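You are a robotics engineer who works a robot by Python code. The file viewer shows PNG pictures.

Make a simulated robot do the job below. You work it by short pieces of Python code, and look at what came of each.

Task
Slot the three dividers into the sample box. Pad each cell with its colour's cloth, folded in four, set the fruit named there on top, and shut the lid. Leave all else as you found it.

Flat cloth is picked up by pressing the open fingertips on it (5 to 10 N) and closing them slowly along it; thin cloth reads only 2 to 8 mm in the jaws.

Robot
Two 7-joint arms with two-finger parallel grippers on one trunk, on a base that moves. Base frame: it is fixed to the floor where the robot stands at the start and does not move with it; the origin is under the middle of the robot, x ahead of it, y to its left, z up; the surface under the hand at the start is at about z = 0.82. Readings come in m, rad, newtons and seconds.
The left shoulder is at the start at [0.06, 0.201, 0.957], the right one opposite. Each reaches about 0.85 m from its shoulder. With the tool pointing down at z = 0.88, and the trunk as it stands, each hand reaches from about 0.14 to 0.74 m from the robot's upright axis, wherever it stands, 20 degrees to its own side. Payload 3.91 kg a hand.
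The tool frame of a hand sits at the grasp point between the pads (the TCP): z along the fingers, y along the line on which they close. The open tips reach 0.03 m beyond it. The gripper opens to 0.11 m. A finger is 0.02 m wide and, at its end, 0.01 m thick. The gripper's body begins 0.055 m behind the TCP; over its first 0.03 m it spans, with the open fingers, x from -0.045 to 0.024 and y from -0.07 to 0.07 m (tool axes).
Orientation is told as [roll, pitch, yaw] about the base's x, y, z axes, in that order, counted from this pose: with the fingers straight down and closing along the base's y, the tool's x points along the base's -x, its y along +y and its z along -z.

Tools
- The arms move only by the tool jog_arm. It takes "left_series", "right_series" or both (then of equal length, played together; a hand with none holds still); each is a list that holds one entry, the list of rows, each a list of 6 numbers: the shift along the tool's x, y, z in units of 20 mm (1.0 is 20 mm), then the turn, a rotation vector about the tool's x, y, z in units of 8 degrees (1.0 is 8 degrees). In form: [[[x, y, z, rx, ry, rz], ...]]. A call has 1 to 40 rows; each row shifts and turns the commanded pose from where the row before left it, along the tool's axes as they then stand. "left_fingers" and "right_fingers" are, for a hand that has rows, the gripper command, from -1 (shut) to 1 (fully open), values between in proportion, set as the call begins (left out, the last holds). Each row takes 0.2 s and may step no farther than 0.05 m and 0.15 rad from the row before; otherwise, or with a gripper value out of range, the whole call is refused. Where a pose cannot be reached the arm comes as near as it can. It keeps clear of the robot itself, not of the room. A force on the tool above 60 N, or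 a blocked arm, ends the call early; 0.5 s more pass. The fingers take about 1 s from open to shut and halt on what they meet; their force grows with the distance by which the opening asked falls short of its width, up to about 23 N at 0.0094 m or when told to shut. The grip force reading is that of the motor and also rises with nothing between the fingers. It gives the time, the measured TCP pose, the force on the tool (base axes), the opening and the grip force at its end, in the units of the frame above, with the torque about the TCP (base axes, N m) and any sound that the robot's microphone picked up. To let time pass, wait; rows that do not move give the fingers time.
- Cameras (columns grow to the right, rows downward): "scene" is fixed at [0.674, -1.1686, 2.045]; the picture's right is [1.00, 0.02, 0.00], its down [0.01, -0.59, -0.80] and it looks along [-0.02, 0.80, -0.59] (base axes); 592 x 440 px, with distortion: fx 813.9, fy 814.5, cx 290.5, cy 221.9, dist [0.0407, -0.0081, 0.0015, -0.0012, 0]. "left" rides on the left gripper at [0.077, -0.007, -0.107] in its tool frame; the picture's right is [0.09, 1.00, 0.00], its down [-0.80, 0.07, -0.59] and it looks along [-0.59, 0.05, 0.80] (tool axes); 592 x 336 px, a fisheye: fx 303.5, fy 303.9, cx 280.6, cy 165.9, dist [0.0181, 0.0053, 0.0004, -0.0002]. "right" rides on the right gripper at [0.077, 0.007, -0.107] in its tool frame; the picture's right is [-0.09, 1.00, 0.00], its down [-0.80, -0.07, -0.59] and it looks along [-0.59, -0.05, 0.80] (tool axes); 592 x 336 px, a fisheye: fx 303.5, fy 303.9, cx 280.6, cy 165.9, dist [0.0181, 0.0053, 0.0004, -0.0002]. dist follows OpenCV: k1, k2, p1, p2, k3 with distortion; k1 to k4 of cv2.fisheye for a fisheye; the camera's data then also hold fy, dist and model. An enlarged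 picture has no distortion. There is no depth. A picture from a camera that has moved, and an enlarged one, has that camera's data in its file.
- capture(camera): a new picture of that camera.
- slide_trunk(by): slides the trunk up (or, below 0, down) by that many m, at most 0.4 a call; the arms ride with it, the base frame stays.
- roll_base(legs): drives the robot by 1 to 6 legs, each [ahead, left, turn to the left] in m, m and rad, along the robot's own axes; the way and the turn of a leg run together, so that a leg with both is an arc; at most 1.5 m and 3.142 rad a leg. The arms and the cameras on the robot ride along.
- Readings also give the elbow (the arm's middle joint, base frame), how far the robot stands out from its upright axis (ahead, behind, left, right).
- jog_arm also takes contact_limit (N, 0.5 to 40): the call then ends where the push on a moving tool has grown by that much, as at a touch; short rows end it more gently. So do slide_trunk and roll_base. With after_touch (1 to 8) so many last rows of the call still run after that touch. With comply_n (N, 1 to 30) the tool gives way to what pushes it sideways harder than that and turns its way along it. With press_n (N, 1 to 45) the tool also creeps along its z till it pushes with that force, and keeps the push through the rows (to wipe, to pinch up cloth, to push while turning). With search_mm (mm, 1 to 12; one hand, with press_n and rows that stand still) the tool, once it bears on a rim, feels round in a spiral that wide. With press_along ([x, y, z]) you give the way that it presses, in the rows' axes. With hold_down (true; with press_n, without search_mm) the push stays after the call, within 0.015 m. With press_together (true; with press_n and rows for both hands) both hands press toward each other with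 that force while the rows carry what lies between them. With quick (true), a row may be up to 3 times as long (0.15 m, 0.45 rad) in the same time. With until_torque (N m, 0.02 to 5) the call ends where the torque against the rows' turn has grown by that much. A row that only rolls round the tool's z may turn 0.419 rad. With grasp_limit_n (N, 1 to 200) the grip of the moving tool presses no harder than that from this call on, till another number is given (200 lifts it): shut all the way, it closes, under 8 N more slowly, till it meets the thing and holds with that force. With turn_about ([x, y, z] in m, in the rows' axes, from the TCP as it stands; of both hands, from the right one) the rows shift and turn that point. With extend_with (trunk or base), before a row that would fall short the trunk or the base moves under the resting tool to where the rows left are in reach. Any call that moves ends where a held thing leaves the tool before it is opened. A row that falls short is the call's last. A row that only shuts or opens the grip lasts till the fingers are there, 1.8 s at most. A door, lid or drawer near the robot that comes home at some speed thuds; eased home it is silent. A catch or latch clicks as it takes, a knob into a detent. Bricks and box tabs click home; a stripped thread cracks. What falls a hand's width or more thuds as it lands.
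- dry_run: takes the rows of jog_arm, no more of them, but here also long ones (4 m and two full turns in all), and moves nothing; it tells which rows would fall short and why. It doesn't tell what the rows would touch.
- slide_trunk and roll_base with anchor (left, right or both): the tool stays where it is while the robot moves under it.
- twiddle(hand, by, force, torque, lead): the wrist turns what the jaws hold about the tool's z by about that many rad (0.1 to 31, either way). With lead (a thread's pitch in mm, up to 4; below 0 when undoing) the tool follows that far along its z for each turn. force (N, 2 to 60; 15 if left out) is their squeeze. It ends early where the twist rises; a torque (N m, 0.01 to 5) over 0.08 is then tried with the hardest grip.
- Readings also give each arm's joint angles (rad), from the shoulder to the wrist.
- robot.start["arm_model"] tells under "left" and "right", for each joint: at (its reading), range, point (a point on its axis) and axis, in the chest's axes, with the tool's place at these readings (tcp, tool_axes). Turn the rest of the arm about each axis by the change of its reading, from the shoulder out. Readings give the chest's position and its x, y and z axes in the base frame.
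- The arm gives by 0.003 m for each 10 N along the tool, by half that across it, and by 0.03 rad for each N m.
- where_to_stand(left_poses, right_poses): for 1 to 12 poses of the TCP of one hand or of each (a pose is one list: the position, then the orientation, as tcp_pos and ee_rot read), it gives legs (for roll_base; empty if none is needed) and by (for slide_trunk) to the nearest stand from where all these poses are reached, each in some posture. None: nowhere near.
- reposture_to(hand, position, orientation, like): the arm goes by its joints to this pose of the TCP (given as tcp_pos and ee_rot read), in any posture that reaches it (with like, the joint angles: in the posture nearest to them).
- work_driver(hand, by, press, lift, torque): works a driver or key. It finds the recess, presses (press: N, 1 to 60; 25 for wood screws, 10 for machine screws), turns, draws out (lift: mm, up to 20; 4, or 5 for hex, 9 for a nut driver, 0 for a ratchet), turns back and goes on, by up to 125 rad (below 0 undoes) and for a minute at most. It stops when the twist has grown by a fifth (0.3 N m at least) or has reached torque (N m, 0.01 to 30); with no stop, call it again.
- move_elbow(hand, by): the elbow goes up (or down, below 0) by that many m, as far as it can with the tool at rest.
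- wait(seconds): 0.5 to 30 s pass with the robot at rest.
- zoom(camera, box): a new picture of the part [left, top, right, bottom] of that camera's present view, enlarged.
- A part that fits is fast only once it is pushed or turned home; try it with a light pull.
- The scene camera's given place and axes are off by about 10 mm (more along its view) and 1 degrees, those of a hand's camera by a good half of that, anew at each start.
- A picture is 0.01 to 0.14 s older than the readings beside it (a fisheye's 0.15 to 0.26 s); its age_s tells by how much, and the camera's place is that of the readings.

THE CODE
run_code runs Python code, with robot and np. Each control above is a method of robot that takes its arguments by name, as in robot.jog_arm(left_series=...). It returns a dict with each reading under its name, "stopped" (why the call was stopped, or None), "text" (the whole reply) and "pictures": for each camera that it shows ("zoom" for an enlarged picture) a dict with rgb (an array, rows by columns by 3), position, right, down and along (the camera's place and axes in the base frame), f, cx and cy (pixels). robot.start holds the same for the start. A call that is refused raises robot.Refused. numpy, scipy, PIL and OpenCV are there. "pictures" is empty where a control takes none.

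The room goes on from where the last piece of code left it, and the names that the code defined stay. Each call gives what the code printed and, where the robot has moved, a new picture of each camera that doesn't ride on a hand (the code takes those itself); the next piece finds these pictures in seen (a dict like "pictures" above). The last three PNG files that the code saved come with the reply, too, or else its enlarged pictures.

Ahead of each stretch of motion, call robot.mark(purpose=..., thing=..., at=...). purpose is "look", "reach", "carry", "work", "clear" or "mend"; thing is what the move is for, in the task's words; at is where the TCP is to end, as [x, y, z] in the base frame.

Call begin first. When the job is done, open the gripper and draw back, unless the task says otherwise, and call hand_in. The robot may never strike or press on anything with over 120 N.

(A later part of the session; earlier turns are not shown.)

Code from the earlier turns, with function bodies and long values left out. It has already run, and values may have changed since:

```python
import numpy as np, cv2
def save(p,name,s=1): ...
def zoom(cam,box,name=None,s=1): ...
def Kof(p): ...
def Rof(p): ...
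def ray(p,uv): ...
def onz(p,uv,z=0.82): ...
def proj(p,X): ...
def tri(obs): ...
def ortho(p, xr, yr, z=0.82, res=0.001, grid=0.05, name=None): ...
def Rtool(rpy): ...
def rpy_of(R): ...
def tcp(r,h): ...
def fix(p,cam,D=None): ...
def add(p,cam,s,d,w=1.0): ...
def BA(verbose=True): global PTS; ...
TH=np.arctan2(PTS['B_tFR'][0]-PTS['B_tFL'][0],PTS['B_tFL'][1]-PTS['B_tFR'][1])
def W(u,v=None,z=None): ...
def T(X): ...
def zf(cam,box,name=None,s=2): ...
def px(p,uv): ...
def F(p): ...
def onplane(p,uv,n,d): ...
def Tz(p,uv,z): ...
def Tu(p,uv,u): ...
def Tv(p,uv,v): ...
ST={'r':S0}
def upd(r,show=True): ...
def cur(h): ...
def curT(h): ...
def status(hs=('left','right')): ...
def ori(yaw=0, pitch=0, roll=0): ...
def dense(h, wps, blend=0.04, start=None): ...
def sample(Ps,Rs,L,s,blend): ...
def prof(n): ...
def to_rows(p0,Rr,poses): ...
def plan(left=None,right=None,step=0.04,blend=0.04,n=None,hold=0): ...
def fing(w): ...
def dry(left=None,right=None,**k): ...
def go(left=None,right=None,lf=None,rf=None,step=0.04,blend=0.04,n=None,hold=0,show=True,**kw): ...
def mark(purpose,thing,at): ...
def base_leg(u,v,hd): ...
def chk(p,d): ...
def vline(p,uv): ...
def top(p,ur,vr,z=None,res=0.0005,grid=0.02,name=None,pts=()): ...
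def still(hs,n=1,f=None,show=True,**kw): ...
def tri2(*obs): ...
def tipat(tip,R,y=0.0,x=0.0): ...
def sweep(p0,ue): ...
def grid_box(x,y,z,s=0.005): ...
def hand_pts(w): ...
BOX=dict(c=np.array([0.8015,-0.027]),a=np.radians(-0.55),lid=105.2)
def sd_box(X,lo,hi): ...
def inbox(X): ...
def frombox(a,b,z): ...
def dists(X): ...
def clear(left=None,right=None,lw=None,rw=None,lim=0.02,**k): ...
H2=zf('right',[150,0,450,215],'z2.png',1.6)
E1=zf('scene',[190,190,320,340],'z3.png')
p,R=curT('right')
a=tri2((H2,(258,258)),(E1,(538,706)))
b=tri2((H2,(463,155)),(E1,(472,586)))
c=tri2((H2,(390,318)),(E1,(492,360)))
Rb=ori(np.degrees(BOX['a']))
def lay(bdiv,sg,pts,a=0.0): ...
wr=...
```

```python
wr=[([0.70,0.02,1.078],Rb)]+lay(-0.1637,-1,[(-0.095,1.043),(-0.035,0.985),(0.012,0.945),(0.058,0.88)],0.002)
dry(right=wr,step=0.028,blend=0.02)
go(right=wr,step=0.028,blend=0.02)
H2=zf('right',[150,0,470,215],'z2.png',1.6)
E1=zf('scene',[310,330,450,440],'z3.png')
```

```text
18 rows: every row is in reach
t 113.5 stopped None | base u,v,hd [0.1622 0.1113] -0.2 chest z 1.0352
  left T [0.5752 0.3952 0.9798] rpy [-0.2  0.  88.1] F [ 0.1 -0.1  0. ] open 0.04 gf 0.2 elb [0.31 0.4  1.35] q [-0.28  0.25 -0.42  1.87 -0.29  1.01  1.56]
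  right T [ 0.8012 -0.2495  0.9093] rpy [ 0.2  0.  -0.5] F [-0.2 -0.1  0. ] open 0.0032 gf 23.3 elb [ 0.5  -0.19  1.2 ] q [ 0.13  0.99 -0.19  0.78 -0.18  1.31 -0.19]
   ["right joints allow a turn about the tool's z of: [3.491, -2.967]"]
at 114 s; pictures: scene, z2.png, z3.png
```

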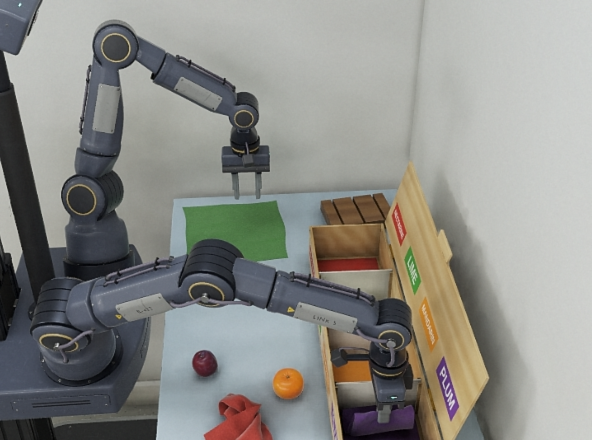

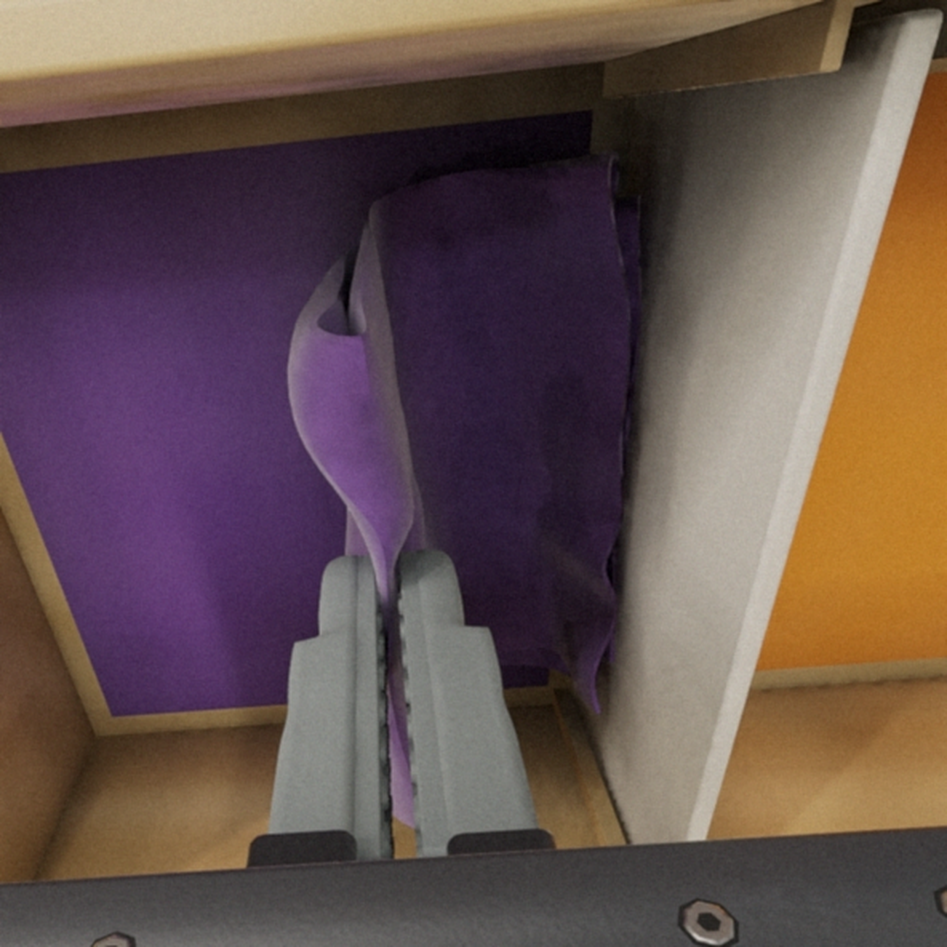

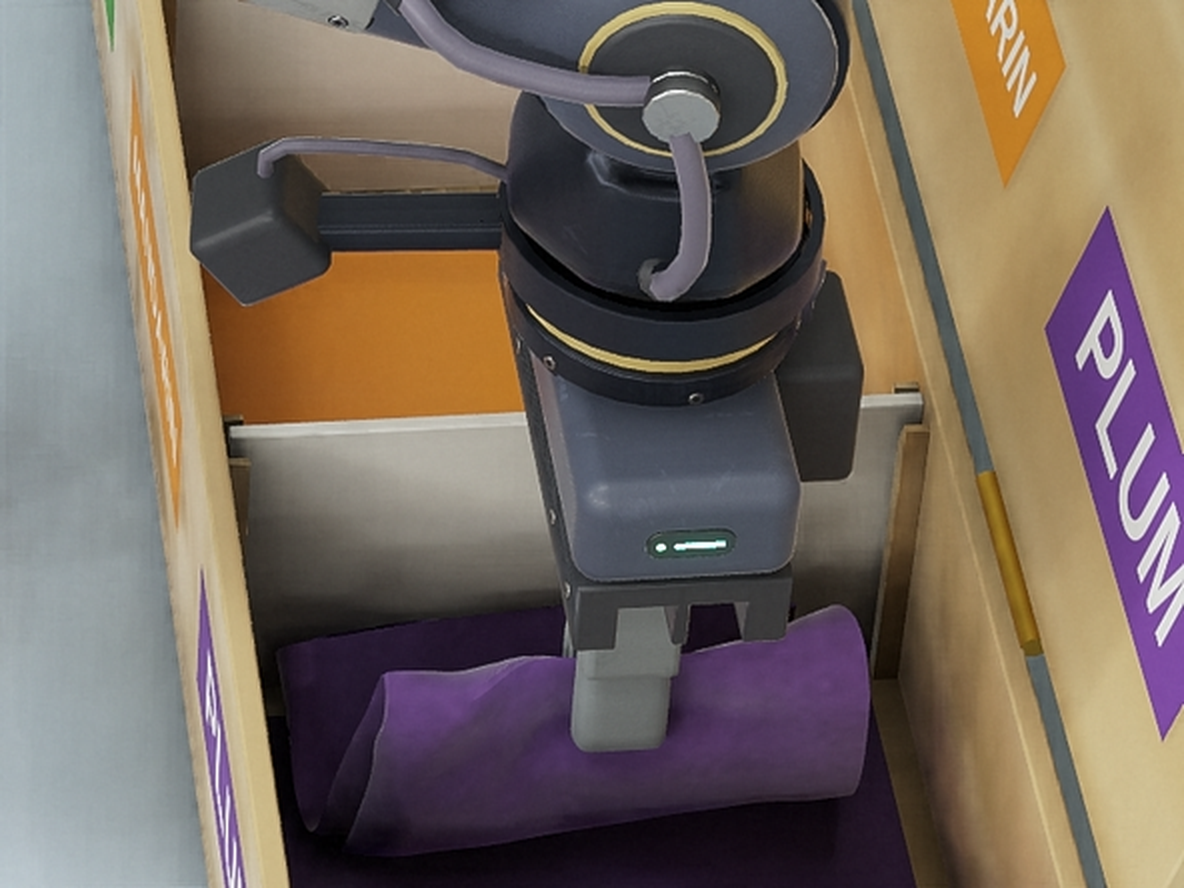

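```python
wr=lay(-0.1637,-1,[(0.088,0.855),(0.120,0.840)],0.002)
res=clear(right=wr,rw=0.035,blend=0.02)
go(right=wr,step=0.016,blend=0.02)
p,R=curT('right')
mark('clear','purple cloth',p+[0,0,0.1])
still(['right'],1,f=0.035,show=False)
H1=zf('right',[150,0,470,215],'z1.png',1.6)
go(right=[(p+[0,0,0.05],None),(p+[-0.005,0.02,0.11],None)],step=0.025)
H2=zf('right',[150,0,470,215],'z2.png',1.6)
E1=zf('scene',[310,330,450,440],'z3.png')
```

```text
right {'ends': (0.0065, 0.93)}
hand-hand 0.524
t 115.5 stopped None | base u,v,hd [0.1622 0.1113] -0.2 chest z 1.0352
  left T [0.5751 0.3952 0.9798] rpy [-0.2  0.  88.1] F [ 0.1 -0.1  0.1] open 0.04 gf 0.1 elb [0.31 0.4  1.35] q [-0.28  0.25 -0.42  1.87 -0.29  1.01  1.56]
  right T [ 0.8017 -0.3108  0.8712] rpy [-0.2  0.1 -0.9] F [-0.1  0.   0.4] open 0.0032 gf 22.9 elb [ 0.51 -0.22  1.16] q [ 0.26  1.08 -0.19  0.64 -0.17  1.31 -0.29]
   ["right joints allow a turn about the tool's z of: [3.491, -2.793]"]
t 118.3 stopped None | base u,v,hd [0.1622 0.1113] -0.2 chest z 1.0351
  left T [0.5752 0.3953 0.9797] rpy [-0.2  0.  88.1] F [-0.1  0.   0.1] open 0.04 gf 0.0 elb [0.31 0.4  1.35] q [-0.28  0.25 -0.42  1.87 -0.29  1.01  1.56]
  right T [ 0.7961 -0.2906  0.9814] rpy [-0.3  0.2 -0.9] F [0.  0.1 0.2] open 0.0352 gf 0.0 elb [ 0.49 -0.2   1.2 ] q [ 0.17  0.95 -0.19  0.58 -0.18  1.52 -0.26]
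   ["right joints allow a turn about the tool's z of: [3.491, -2.793]"]
at 118 s; pictures: scene, z1.png, z2.png, z3.png
```

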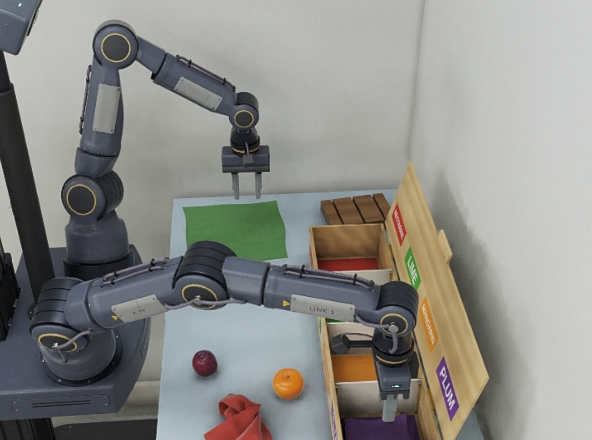

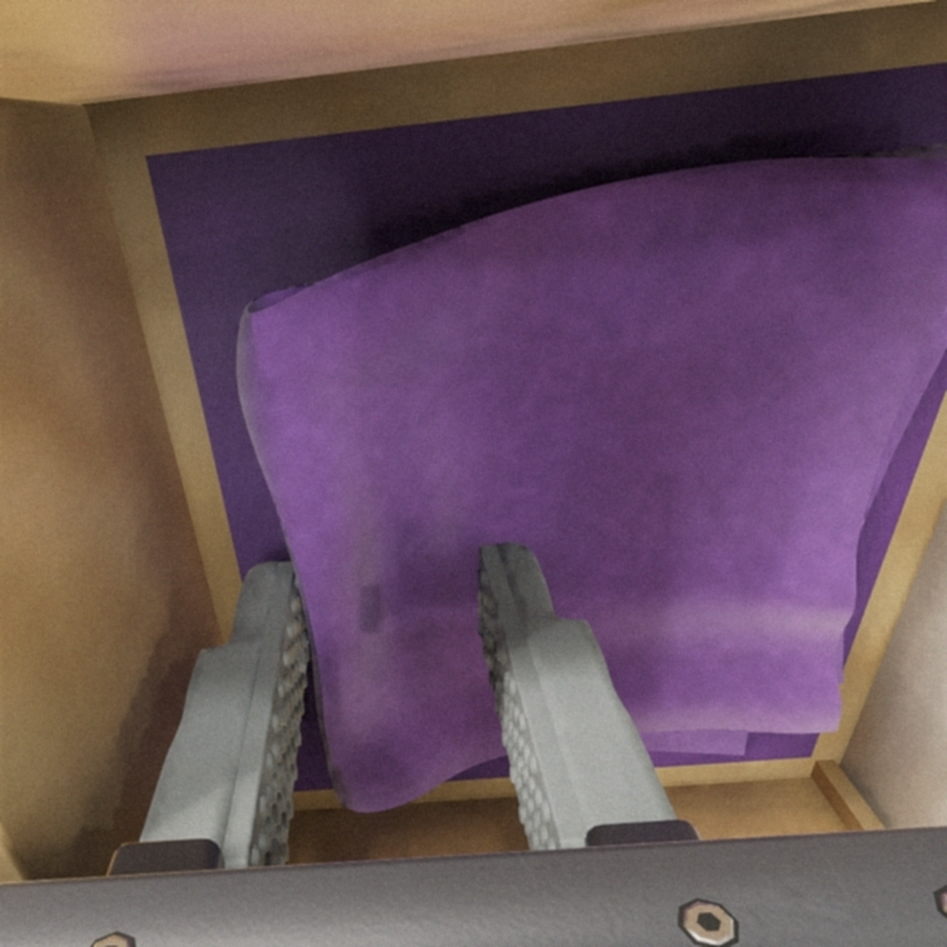

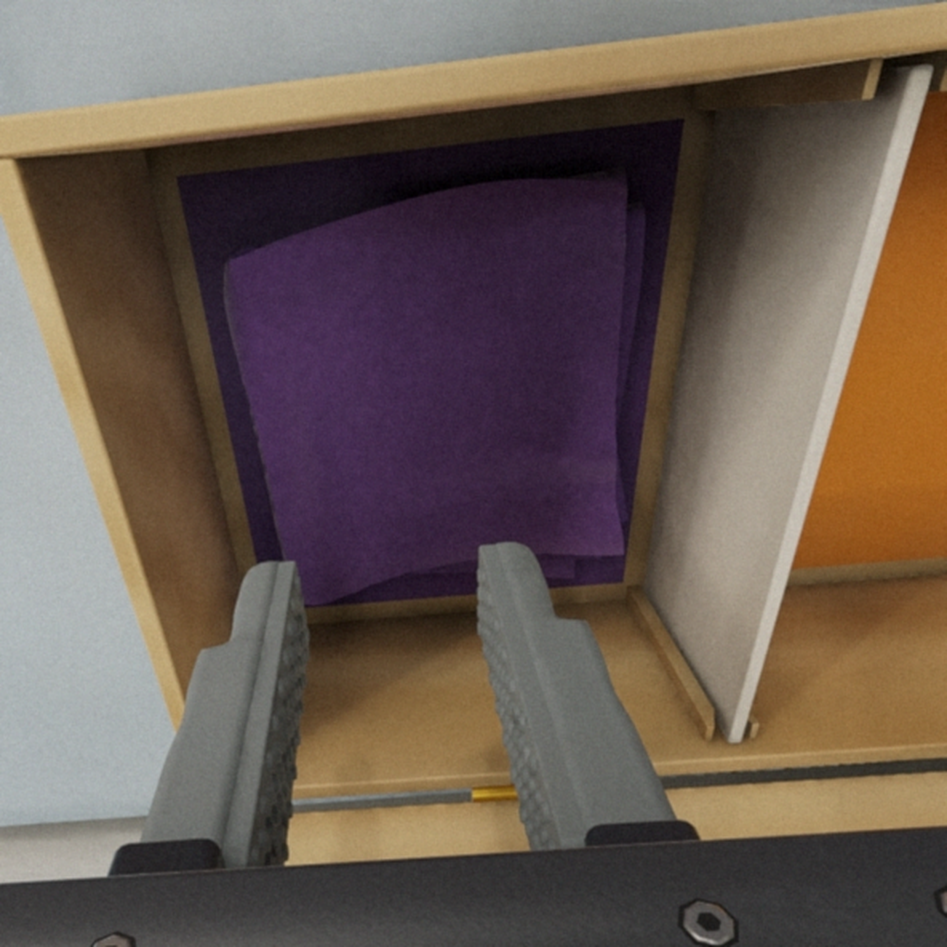

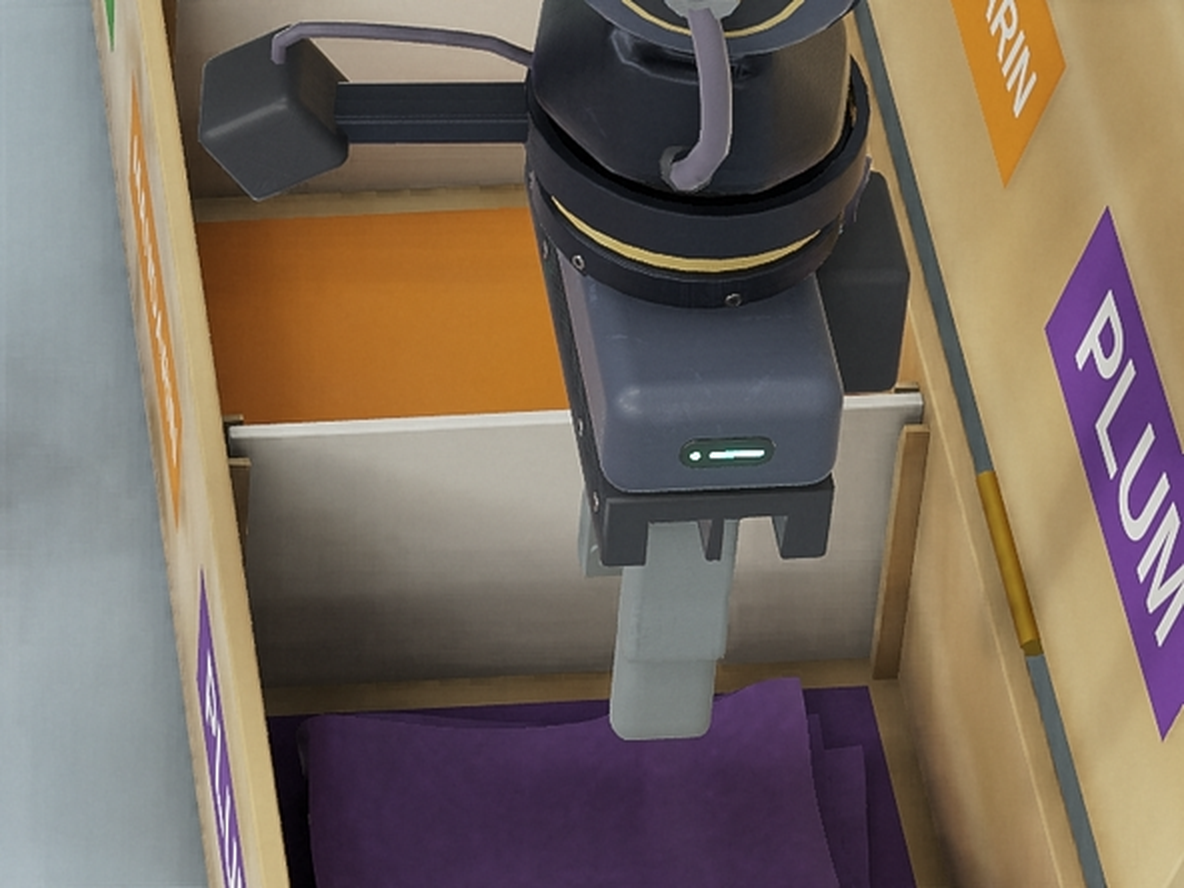

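```python
Y=93.0
gl=np.array([0.5305,0.525,0.854]); gr=np.array([0.5405,0.333,0.854])
wl=[([0.56,0.45,0.97],ori(90)),(gl+[0,0,0.06],ori(Y)),(gl,ori(Y))]
wr=[([0.66,-0.05,0.99],ori(35)),(gr+[0,-0.01,0.07],ori(Y)),(gr,ori(Y))]
dry(wl,wr); res=clear(wl,wr,0.04,0.04,lim=0.06)
dry([wl[1],wl[2],([0.47,0.40,0.97],None),([0.61,0.38,0.86],None)],[wr[1],wr[2],([0.47,0.208,0.97],None),([0.61,0.188,0.86],None)],blend=0.003)
```

```text
21 rows: every row is in reach
left {'wallL': (0.0527, 0.94), 'table': (0.004, 0.99)}
right {'front': (0.0366, 0.15), 'ends': (0.0464, 0.0), 'div': (0.0397, 0.1), 'table': (0.004, 0.99)}
hand-hand 0.044
30 rows: every row is in reach
at 118 s; pictures: scene
```

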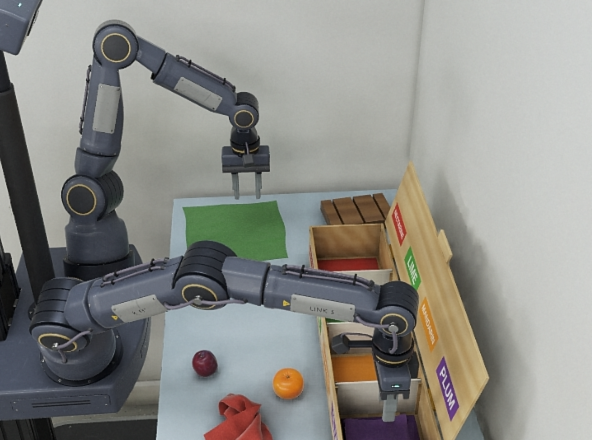

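```python
mark('reach','green cloth',gl)
go(wl,wr,lf=0.04,rf=0.04)
def pinch(hs,steps,N=7):
    r=still(hs,3,press_n=N,show=False); print([ (r[h+'_tcp_pos'][2],r[h+'_force'][2]) for h in hs])
    for f in steps: r=still(hs,1,f=f,press_n=N,show=False)
    r=still(hs,1,f=0.0); return r
if ST['r']['stopped'] is None:
    mark('work','green cloth',gl)
    pinch(['left','right'],(0.027,0.015))
    H1=zf('left',[120,0,450,215],'z1.png',1.6); H2=zf('right',[120,0,450,215],'z2.png',1.6)
    E1=zf('scene',[160,180,320,300],'z3.png')
```

```text
t 123.7 stopped None | base u,v,hd [0.1622 0.1113] -0.2 chest z 1.0351
  left T [0.5307 0.5259 0.8528] rpy [ 0.   0.2 93. ] F [0.  0.  0.3] open 0.04 gf 0.2 elb [0.37 0.44 1.31] q [ 0.16  0.45 -0.5   1.93 -0.13  0.62  1.12]
  right T [0.5417 0.3329 0.8539] rpy [-0.1  0.1 92.7] F [0.  0.1 0.1] open 0.0403 gf 0.2 elb [0.45 0.08 1.22] q [-0.79  1.22  0.22  1.25 -0.5   1.03 -0.39]
   ["left joints allow a turn about the tool's z of: [4.712, -2.793]", "right joints allow a turn about the tool's z of: [4.189, -2.793]"]
[(0.8508, 7.9), (0.8514, 8.4)]
t 132.0 stopped None | base u,v,hd [0.1622 0.1113] -0.2 chest z 1.0352
  left T [0.5306 0.526  0.8508] rpy [ 0.   0.3 93.1] F [-0.5 -1.   5.3] open 0.0032 gf 3.2 elb [0.37 0.44 1.31] q [ 0.17  0.45 -0.5   1.92 -0.12  0.61  1.12]
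  right T [0.5412 0.3342 0.8517] rpy [-0.1 -0.2 92.9] F [-0.3  0.5  6.6] open 0.0055 gf 3.3 elb [0.45 0.08 1.22] q [-0.79  1.23  0.22  1.25 -0.5   1.02 -0.39]
   ["left joints allow a turn about the tool's z of: [4.712, -2.793]", "right joints allow a turn about the tool's z of: [4.189, -2.793]"]
at 132 s; pictures: scene, z1.png, z2.png, z3.png
```

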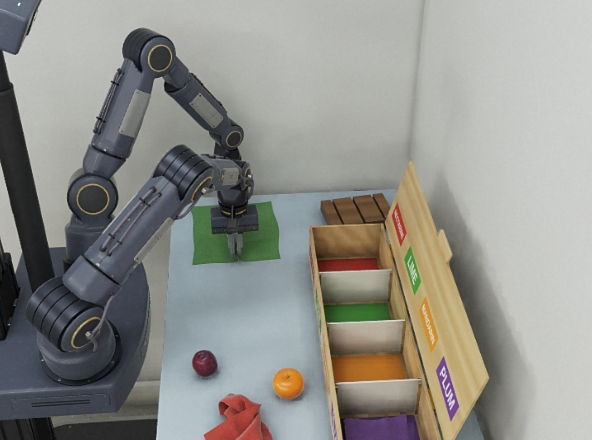

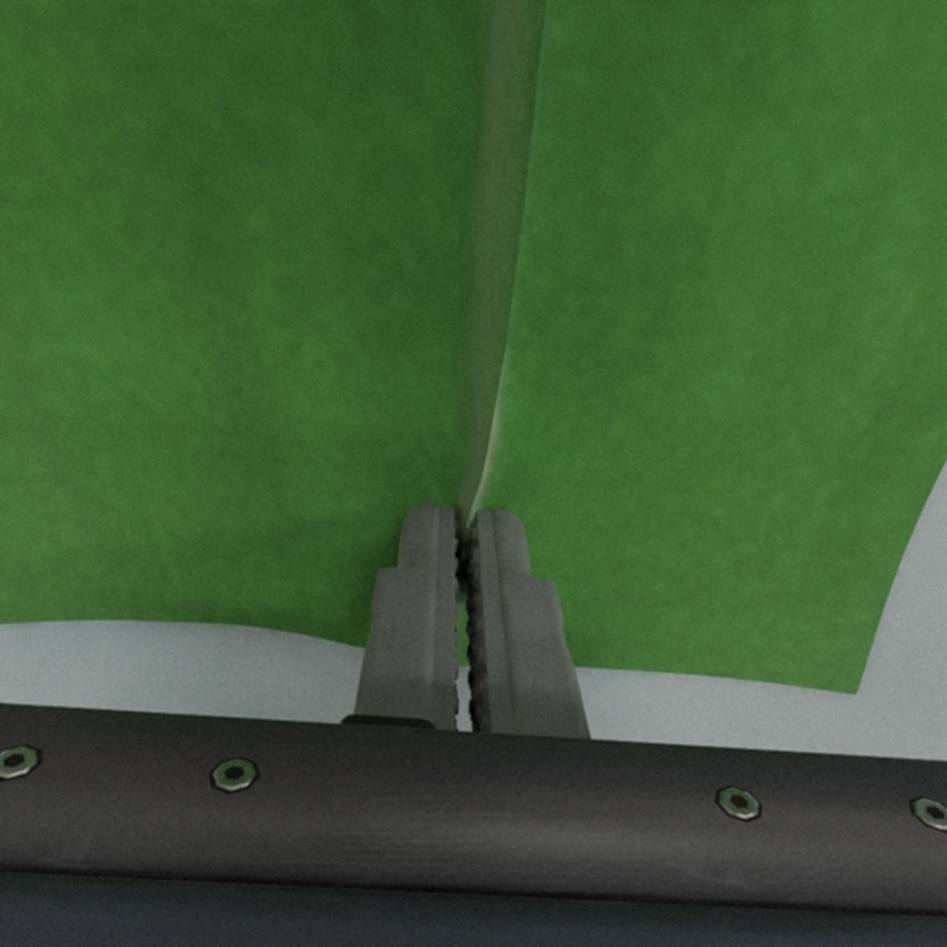

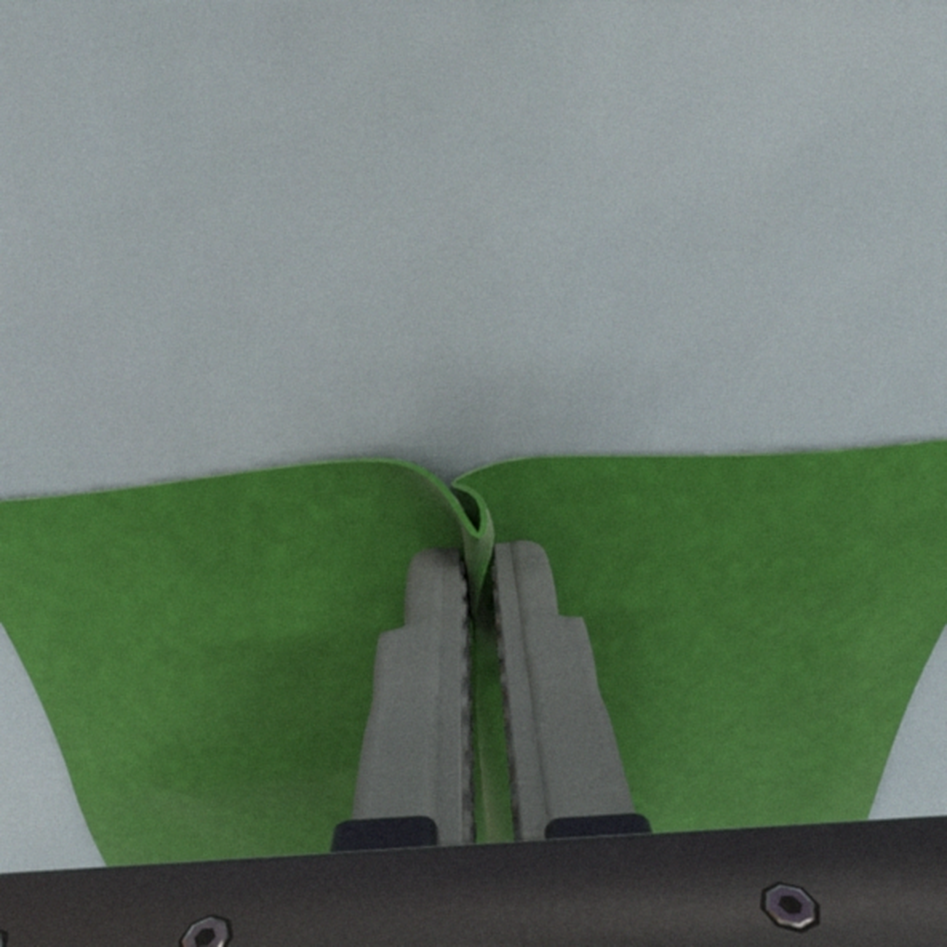

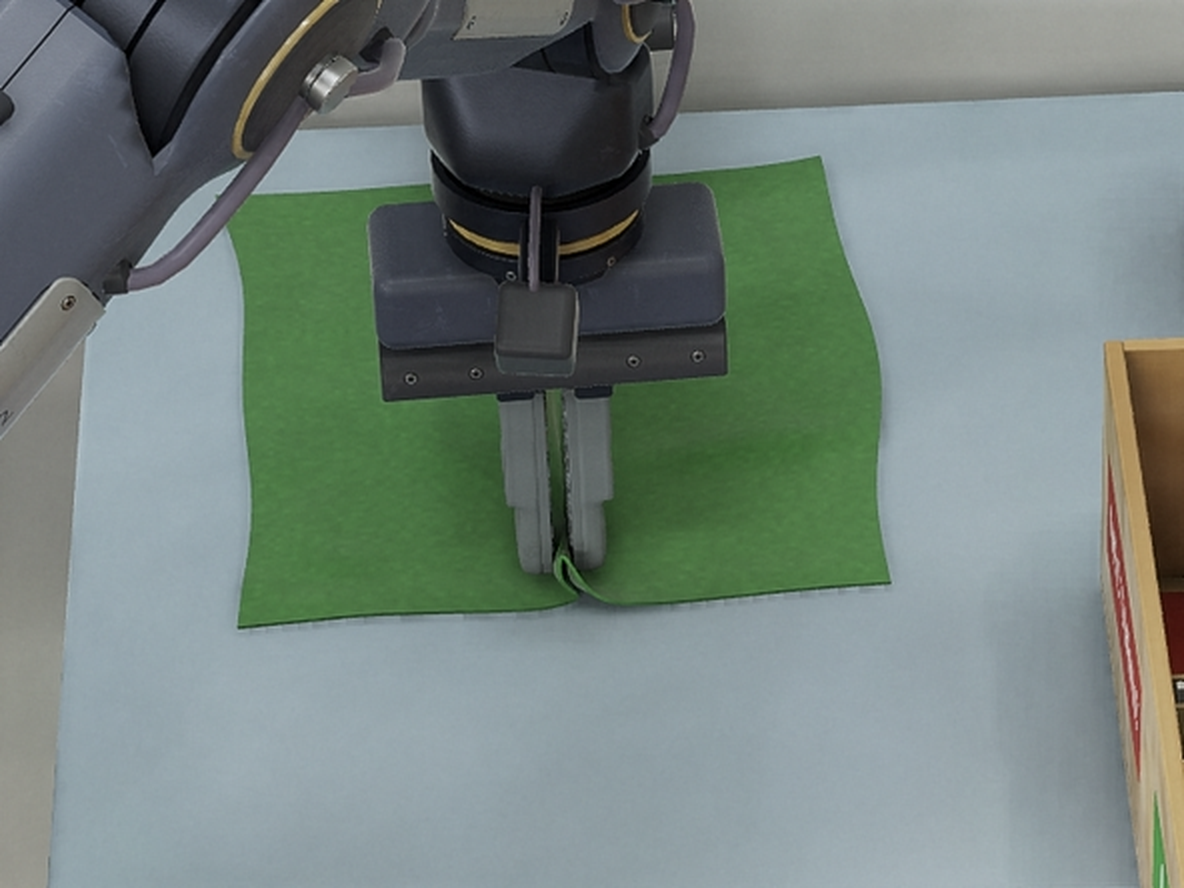

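```python
pl,_=curT('left'); pr,_=curT('right'); sep=np.linalg.norm((pl-pr)[:2]); print(sep)
def pair(c,ang,sep,z,R=None):
    e=np.array([-np.sin(np.radians(ang)),np.cos(np.radians(ang)),0]); c=np.array([c[0],c[1],z]); R=ori(90+ang) if R is None else R
    return (c+e*sep/2,R),(c-e*sep/2,R)
c0=(pl+pr)/2
W_=[pair(c0[:2]+[-0.005,0],3,sep,0.90),pair([0.50,0.40],2,sep,0.965),pair([0.47,0.29],0,sep,0.972)]
wl,wr=[w[0] for w in W_],[w[1] for w in W_]
dry(wl,wr,step=0.025)
mark('work','green cloth',wl[-1][0])
go(wl,wr,step=0.025,blend=0.03)
H1=zf('left',[120,0,450,215],'z1.png',1.6); H2=zf('right',[120,0,450,215],'z2.png',1.6)
E1=zf('scene',[130,180,290,320],'z3.png')
```

```text
0.19209424770148625
12 rows: every row is in reach
t 134.9 stopped None | base u,v,hd [0.1622 0.1113] -0.2 chest z 1.0352
  left T [0.4696 0.3855 0.9692] rpy [ 0.1 -0.5 90.1] F [-0.1  0.   0. ] open 0.0022 gf 23.0 elb [0.22 0.43 1.35] q [-0.29 -0.03 -0.36  2.22 -0.45  0.97  1.77]
  right T [0.4701 0.1931 0.9694] rpy [-0.2  0.  90. ] F [-0.  -0.1 -0.1] open 0.0022 gf 23.1 elb [ 0.38 -0.06  1.33] q [-0.71  0.64  0.26  1.82 -0.43  1.03 -0.34]
   ["left joints allow a turn about the tool's z of: [4.712, -1.222]", "right joints allow a turn about the tool's z of: [4.014, -3.142]"]
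at 135 s; pictures: scene, z1.png, z2.png, z3.png
```

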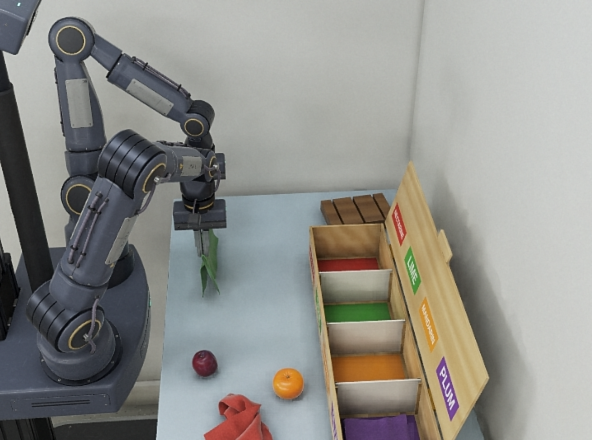

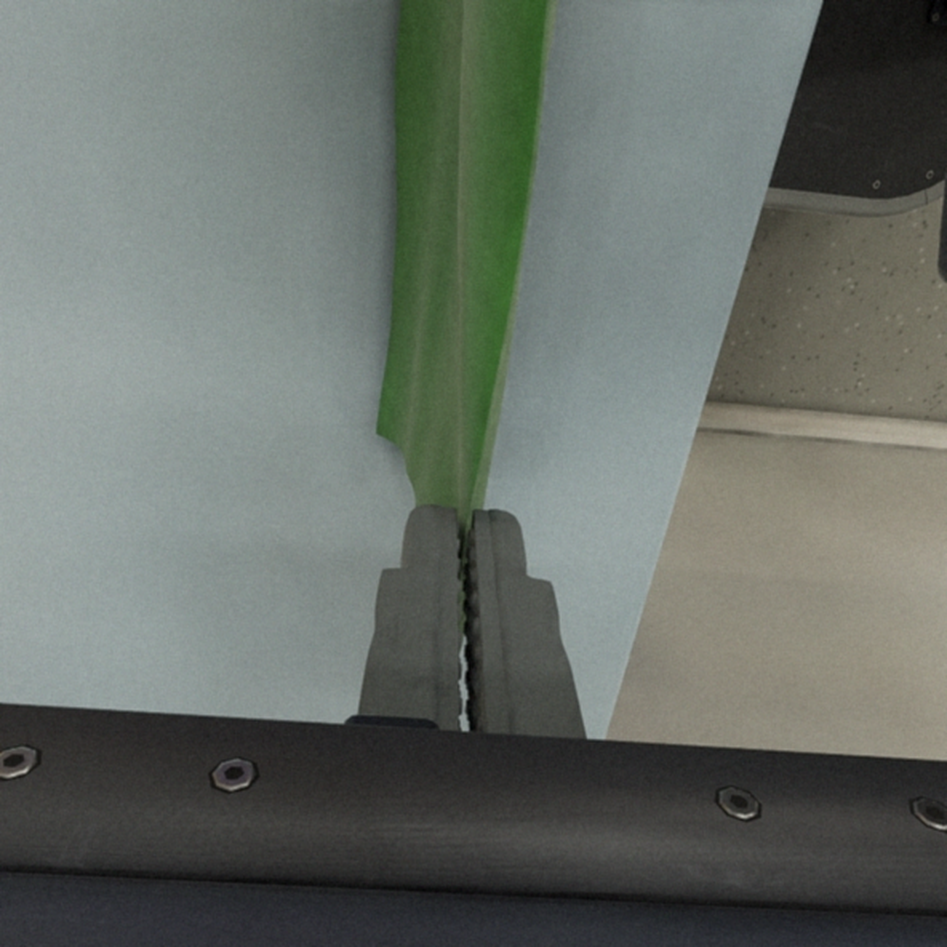

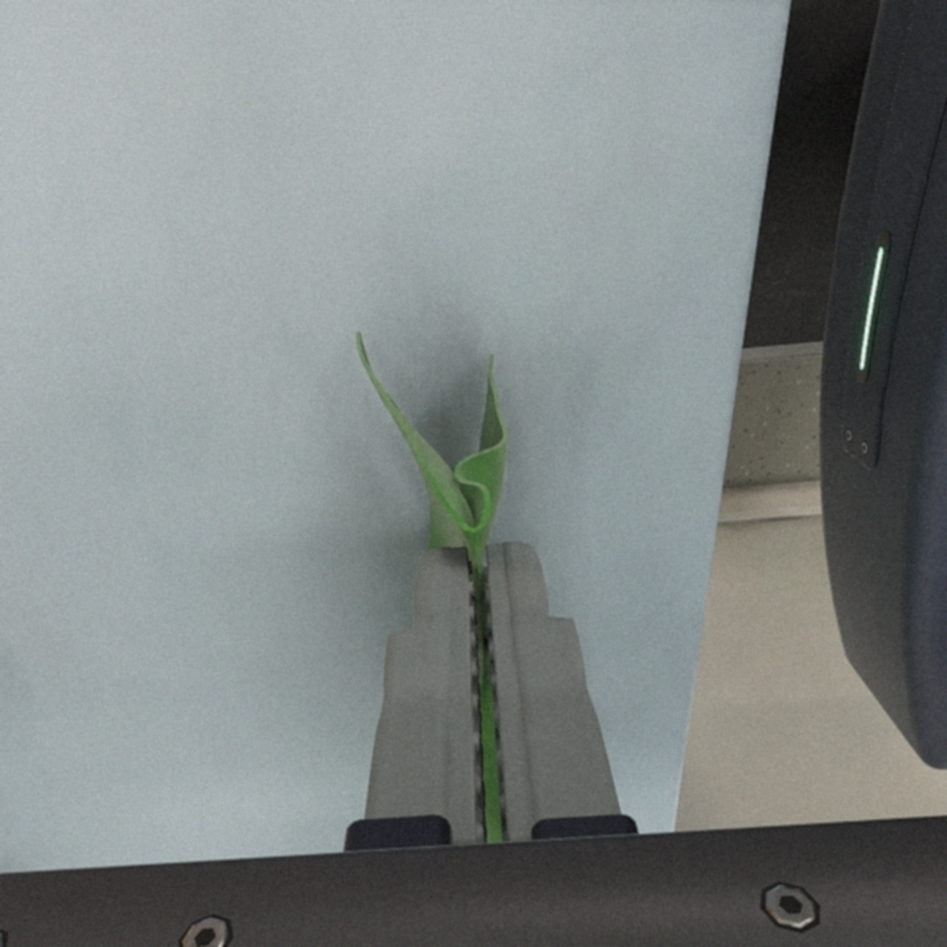

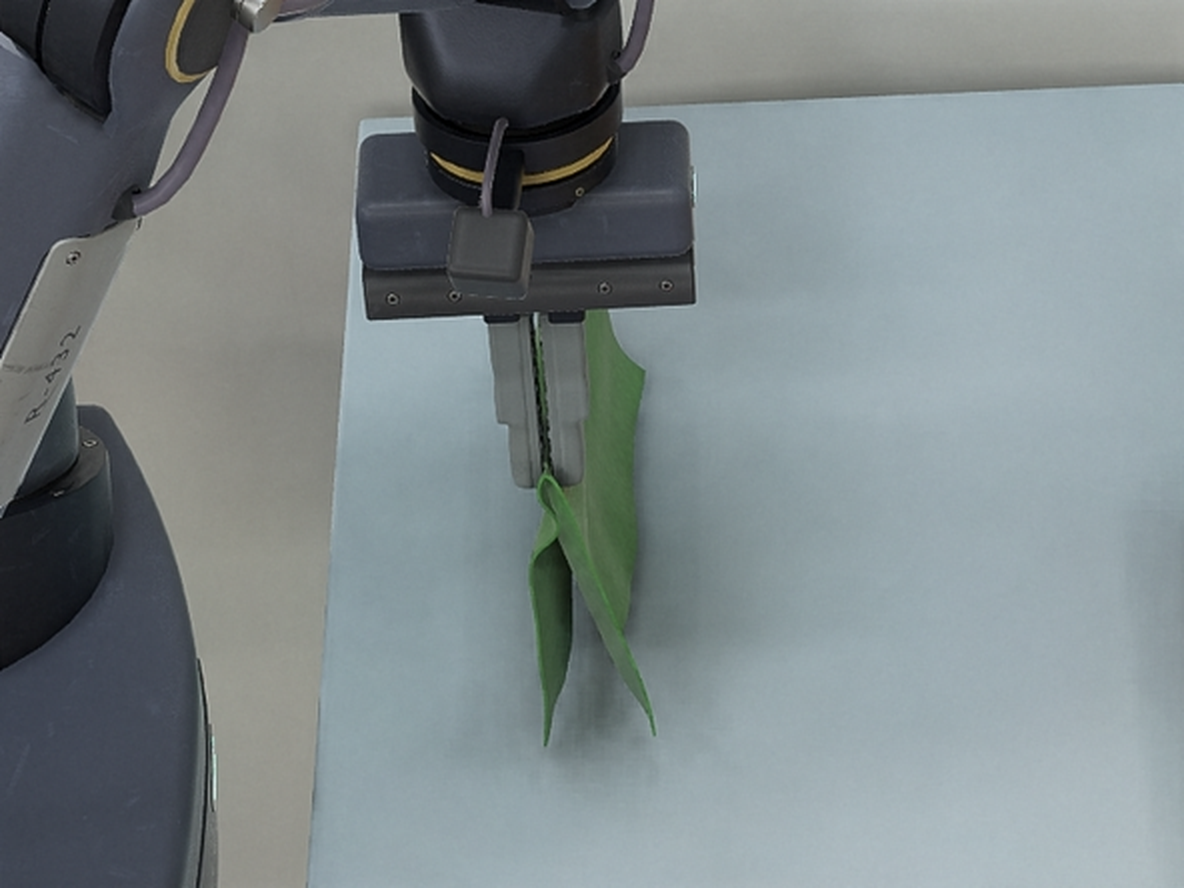

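```python
print(tri2((H2,(359,333)),(E1,(654,736))),tri2((H2,(491,355)),(E1,(546,746))),tri2((H1,(377,433)),(E1,(645,371))))
print(Tv(E1,[(654,736),(546,746)],0.165),Tv(H2,[(359,333),(491,355)],0.165))
```

```text
(array([0.5017, 0.1616, 0.8395]), [0.0002, 0.0002]) (array([0.462 , 0.1747, 0.8259]), [0.0, 0.0]) (array([0.4984, 0.4046, 0.8206]), [0.0004, 0.0004])
[[0.5014 0.165  0.8365]
 [0.4626 0.165  0.8343]] [[0.5044 0.165  0.8226]
 [0.4629 0.165  0.8661]]
at 135 s; pictures: none, as the robot has not moved
```

```python
W_=[pair([u,0.289],0,sep,z+0.03) for u,z in ((0.495,0.925),(0.557,0.916),(0.603,0.872),(0.635,0.834))]
wl,wr=[w[0] for w in W_],[w[1] for w in W_]
res=clear(wl,wr,0.045,0.045,lim=0.03,blend=0.015)
mark('work','green cloth',wl[-1][0])
go(wl,wr,step=0.018,blend=0.015)
H1=zf('left',[120,0,450,215],'z1.png',1.6); H2=zf('right',[120,0,450,215],'z2.png',1.6)
E1=zf('scene',[180,200,320,320],'z3.png')
```

```text
left {'table': (0.014, 0.97)}
right {'front': (0.0248, 0.97), 'table': (0.014, 0.97)}
hand-hand 0.043
t 138.3 stopped None | base u,v,hd [0.1622 0.1113] -0.2 chest z 1.0351
  left T [0.6346 0.3835 0.8644] rpy [-0.1  0.2 89.6] F [0.  0.1 0.1] open 0.0022 gf 23.2 elb [0.42 0.39 1.3 ] q [-0.11  0.62 -0.33  1.76 -0.23  0.74  1.58]
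  right T [0.6342 0.1929 0.8632] rpy [ 0.   0.3 90.1] F [-0.2  0.1  0.1] open 0.0022 gf 22.9 elb [ 0.48 -0.02  1.24] q [-0.5   1.04  0.16  1.4  -0.53  0.98 -0.62]
   ["left joints allow a turn about the tool's z of: [5.236, -2.269]", "right joints allow a turn about the tool's z of: [4.538, -2.618]"]
at 138 s; pictures: scene, z1.png, z2.png, z3.png
```

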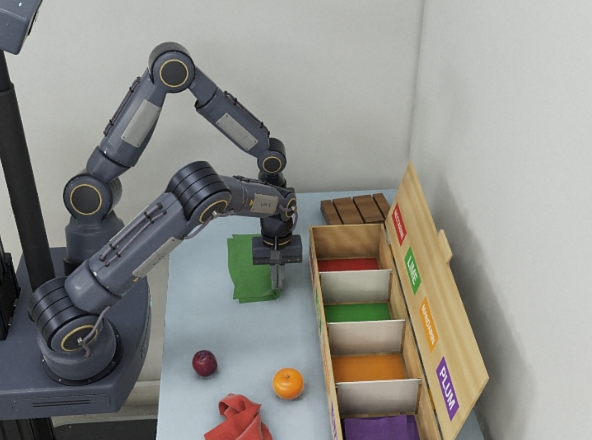

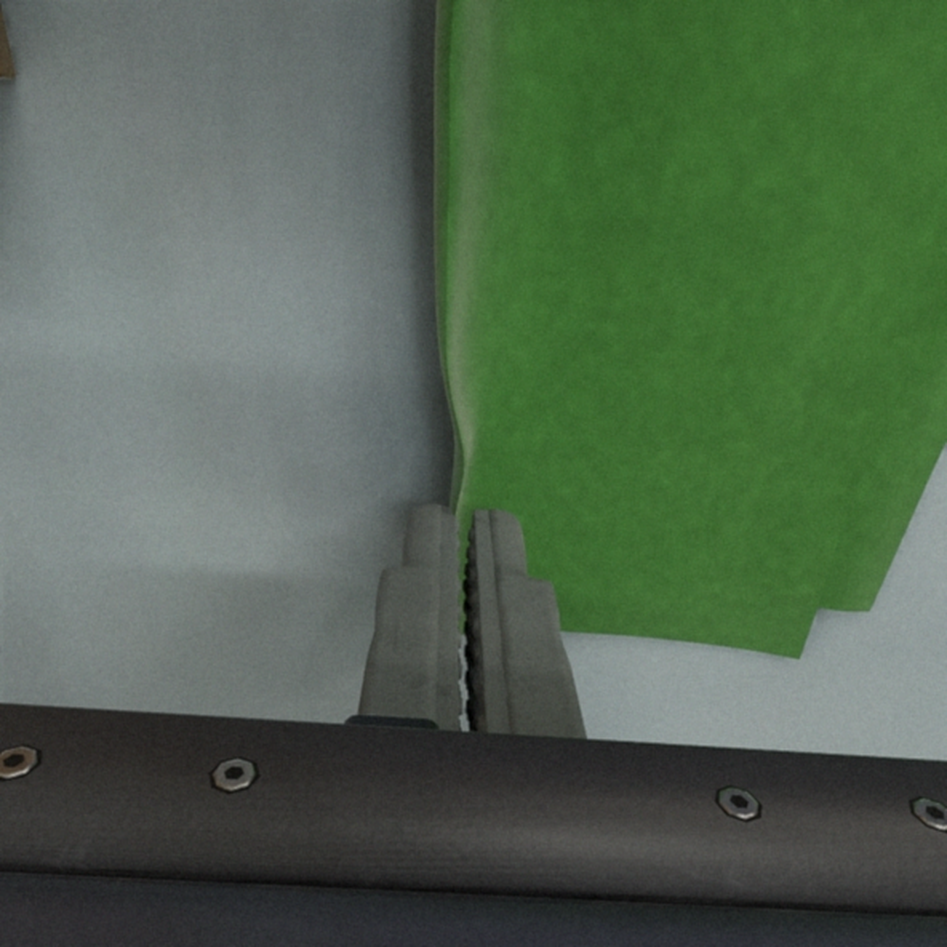

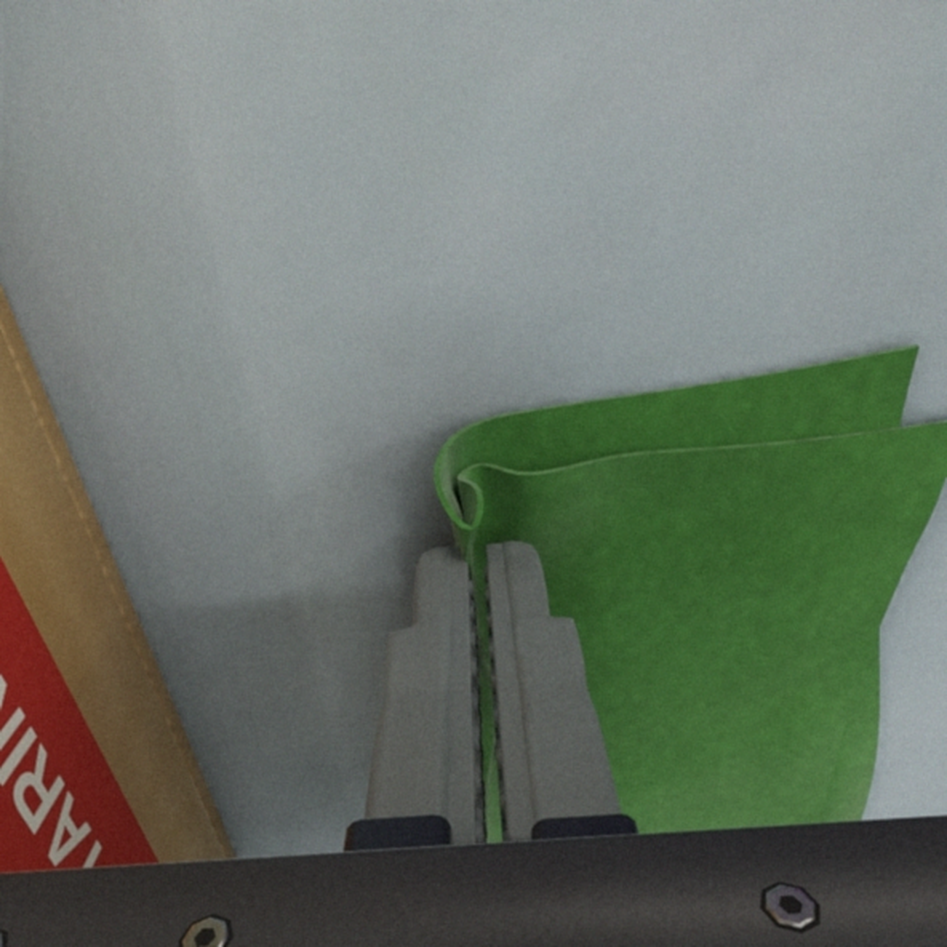

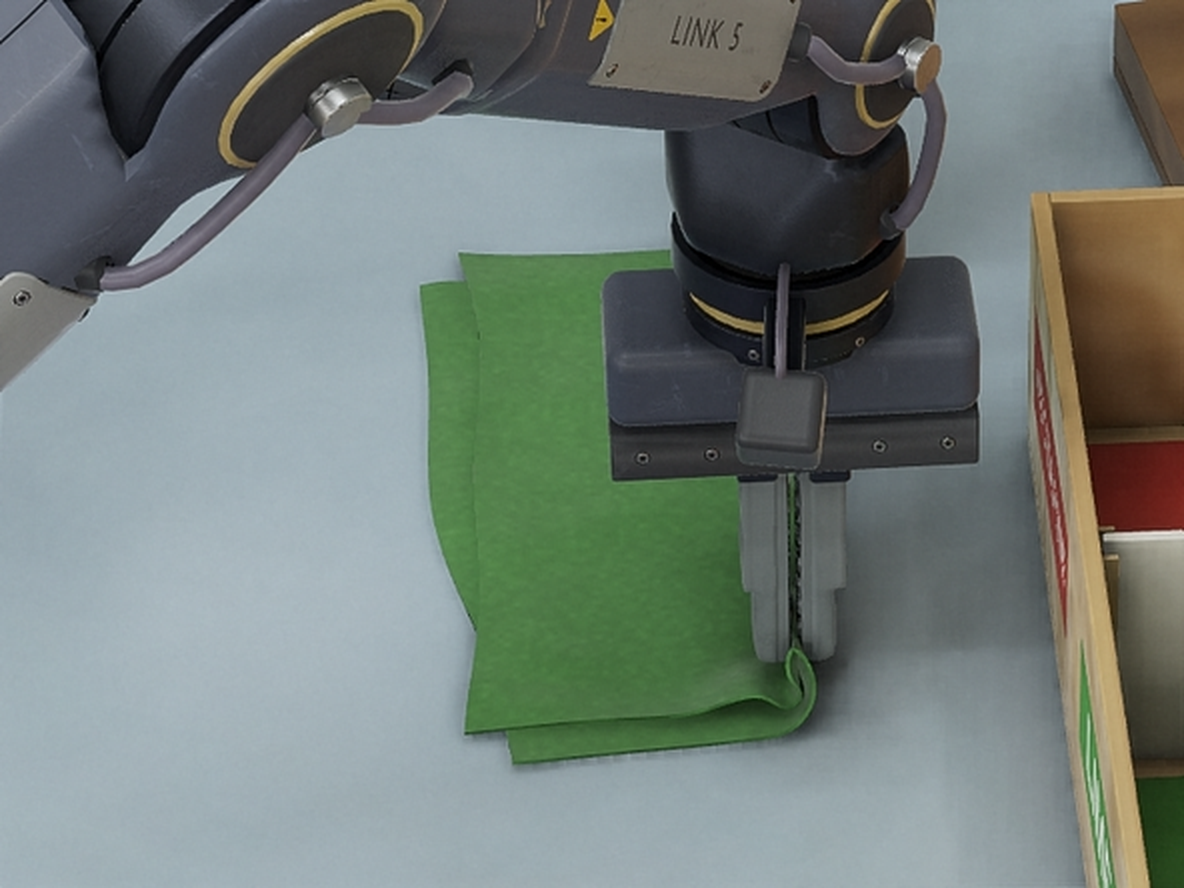

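```python
pl,_=curT('left'); pr,_=curT('right')
mark('clear','green cloth',pl+[0,0,0.1])
still(['left','right'],1,f=0.048,show=False)
wl=[(pl+[0,0,0.045],None),([0.58,0.48,0.97],ori(90))]
wr=[(pr+[0,0,0.045],None),([0.592,0.27,0.925],ori(2))]
res=clear(wl,wr,0.048,0.048,lim=0.03,blend=0.02)
go(wl,wr,blend=0.02)
H2=zf('right',[100,0,490,215],'z2.png',1.6)
E1=zf('scene',[180,200,320,320],'z3.png')
top(H2,(0.48,0.70),(0.12,0.46),z=0.823,res=0.0004,name='o1.png');
```

```text
left {'table': (0.0164, 0.0)}
right {'front': (0.0255, 0.0), 'table': (0.0156, 0.0)}
hand-hand 0.04
t 142.9 stopped None | base u,v,hd [0.1622 0.1113] -0.2 chest z 1.0351
  left T [0.579  0.48   0.9699] rpy [-0.  -0.1 90.1] F [-0.1  0.   0. ] open 0.0478 gf 0.0 elb [0.32 0.42 1.34] q [-0.03  0.28 -0.4   1.76 -0.26  1.01  1.36]
  right T [0.5919 0.2698 0.9253] rpy [0.1 0.2 1.7] F [-0.1 -0.2  0.4] open 0.048 gf 0.1 elb [0.41 0.06 1.27] q [-0.87  1.03 -0.13  1.28 -0.14  1.09  0.84]
   ["left joints allow a turn about the tool's z of: [4.538, -2.443]", "right joints allow a turn about the tool's z of: [2.793, -4.363]"]
at 143 s; pictures: scene, z2.png, z3.png, o1.png
```

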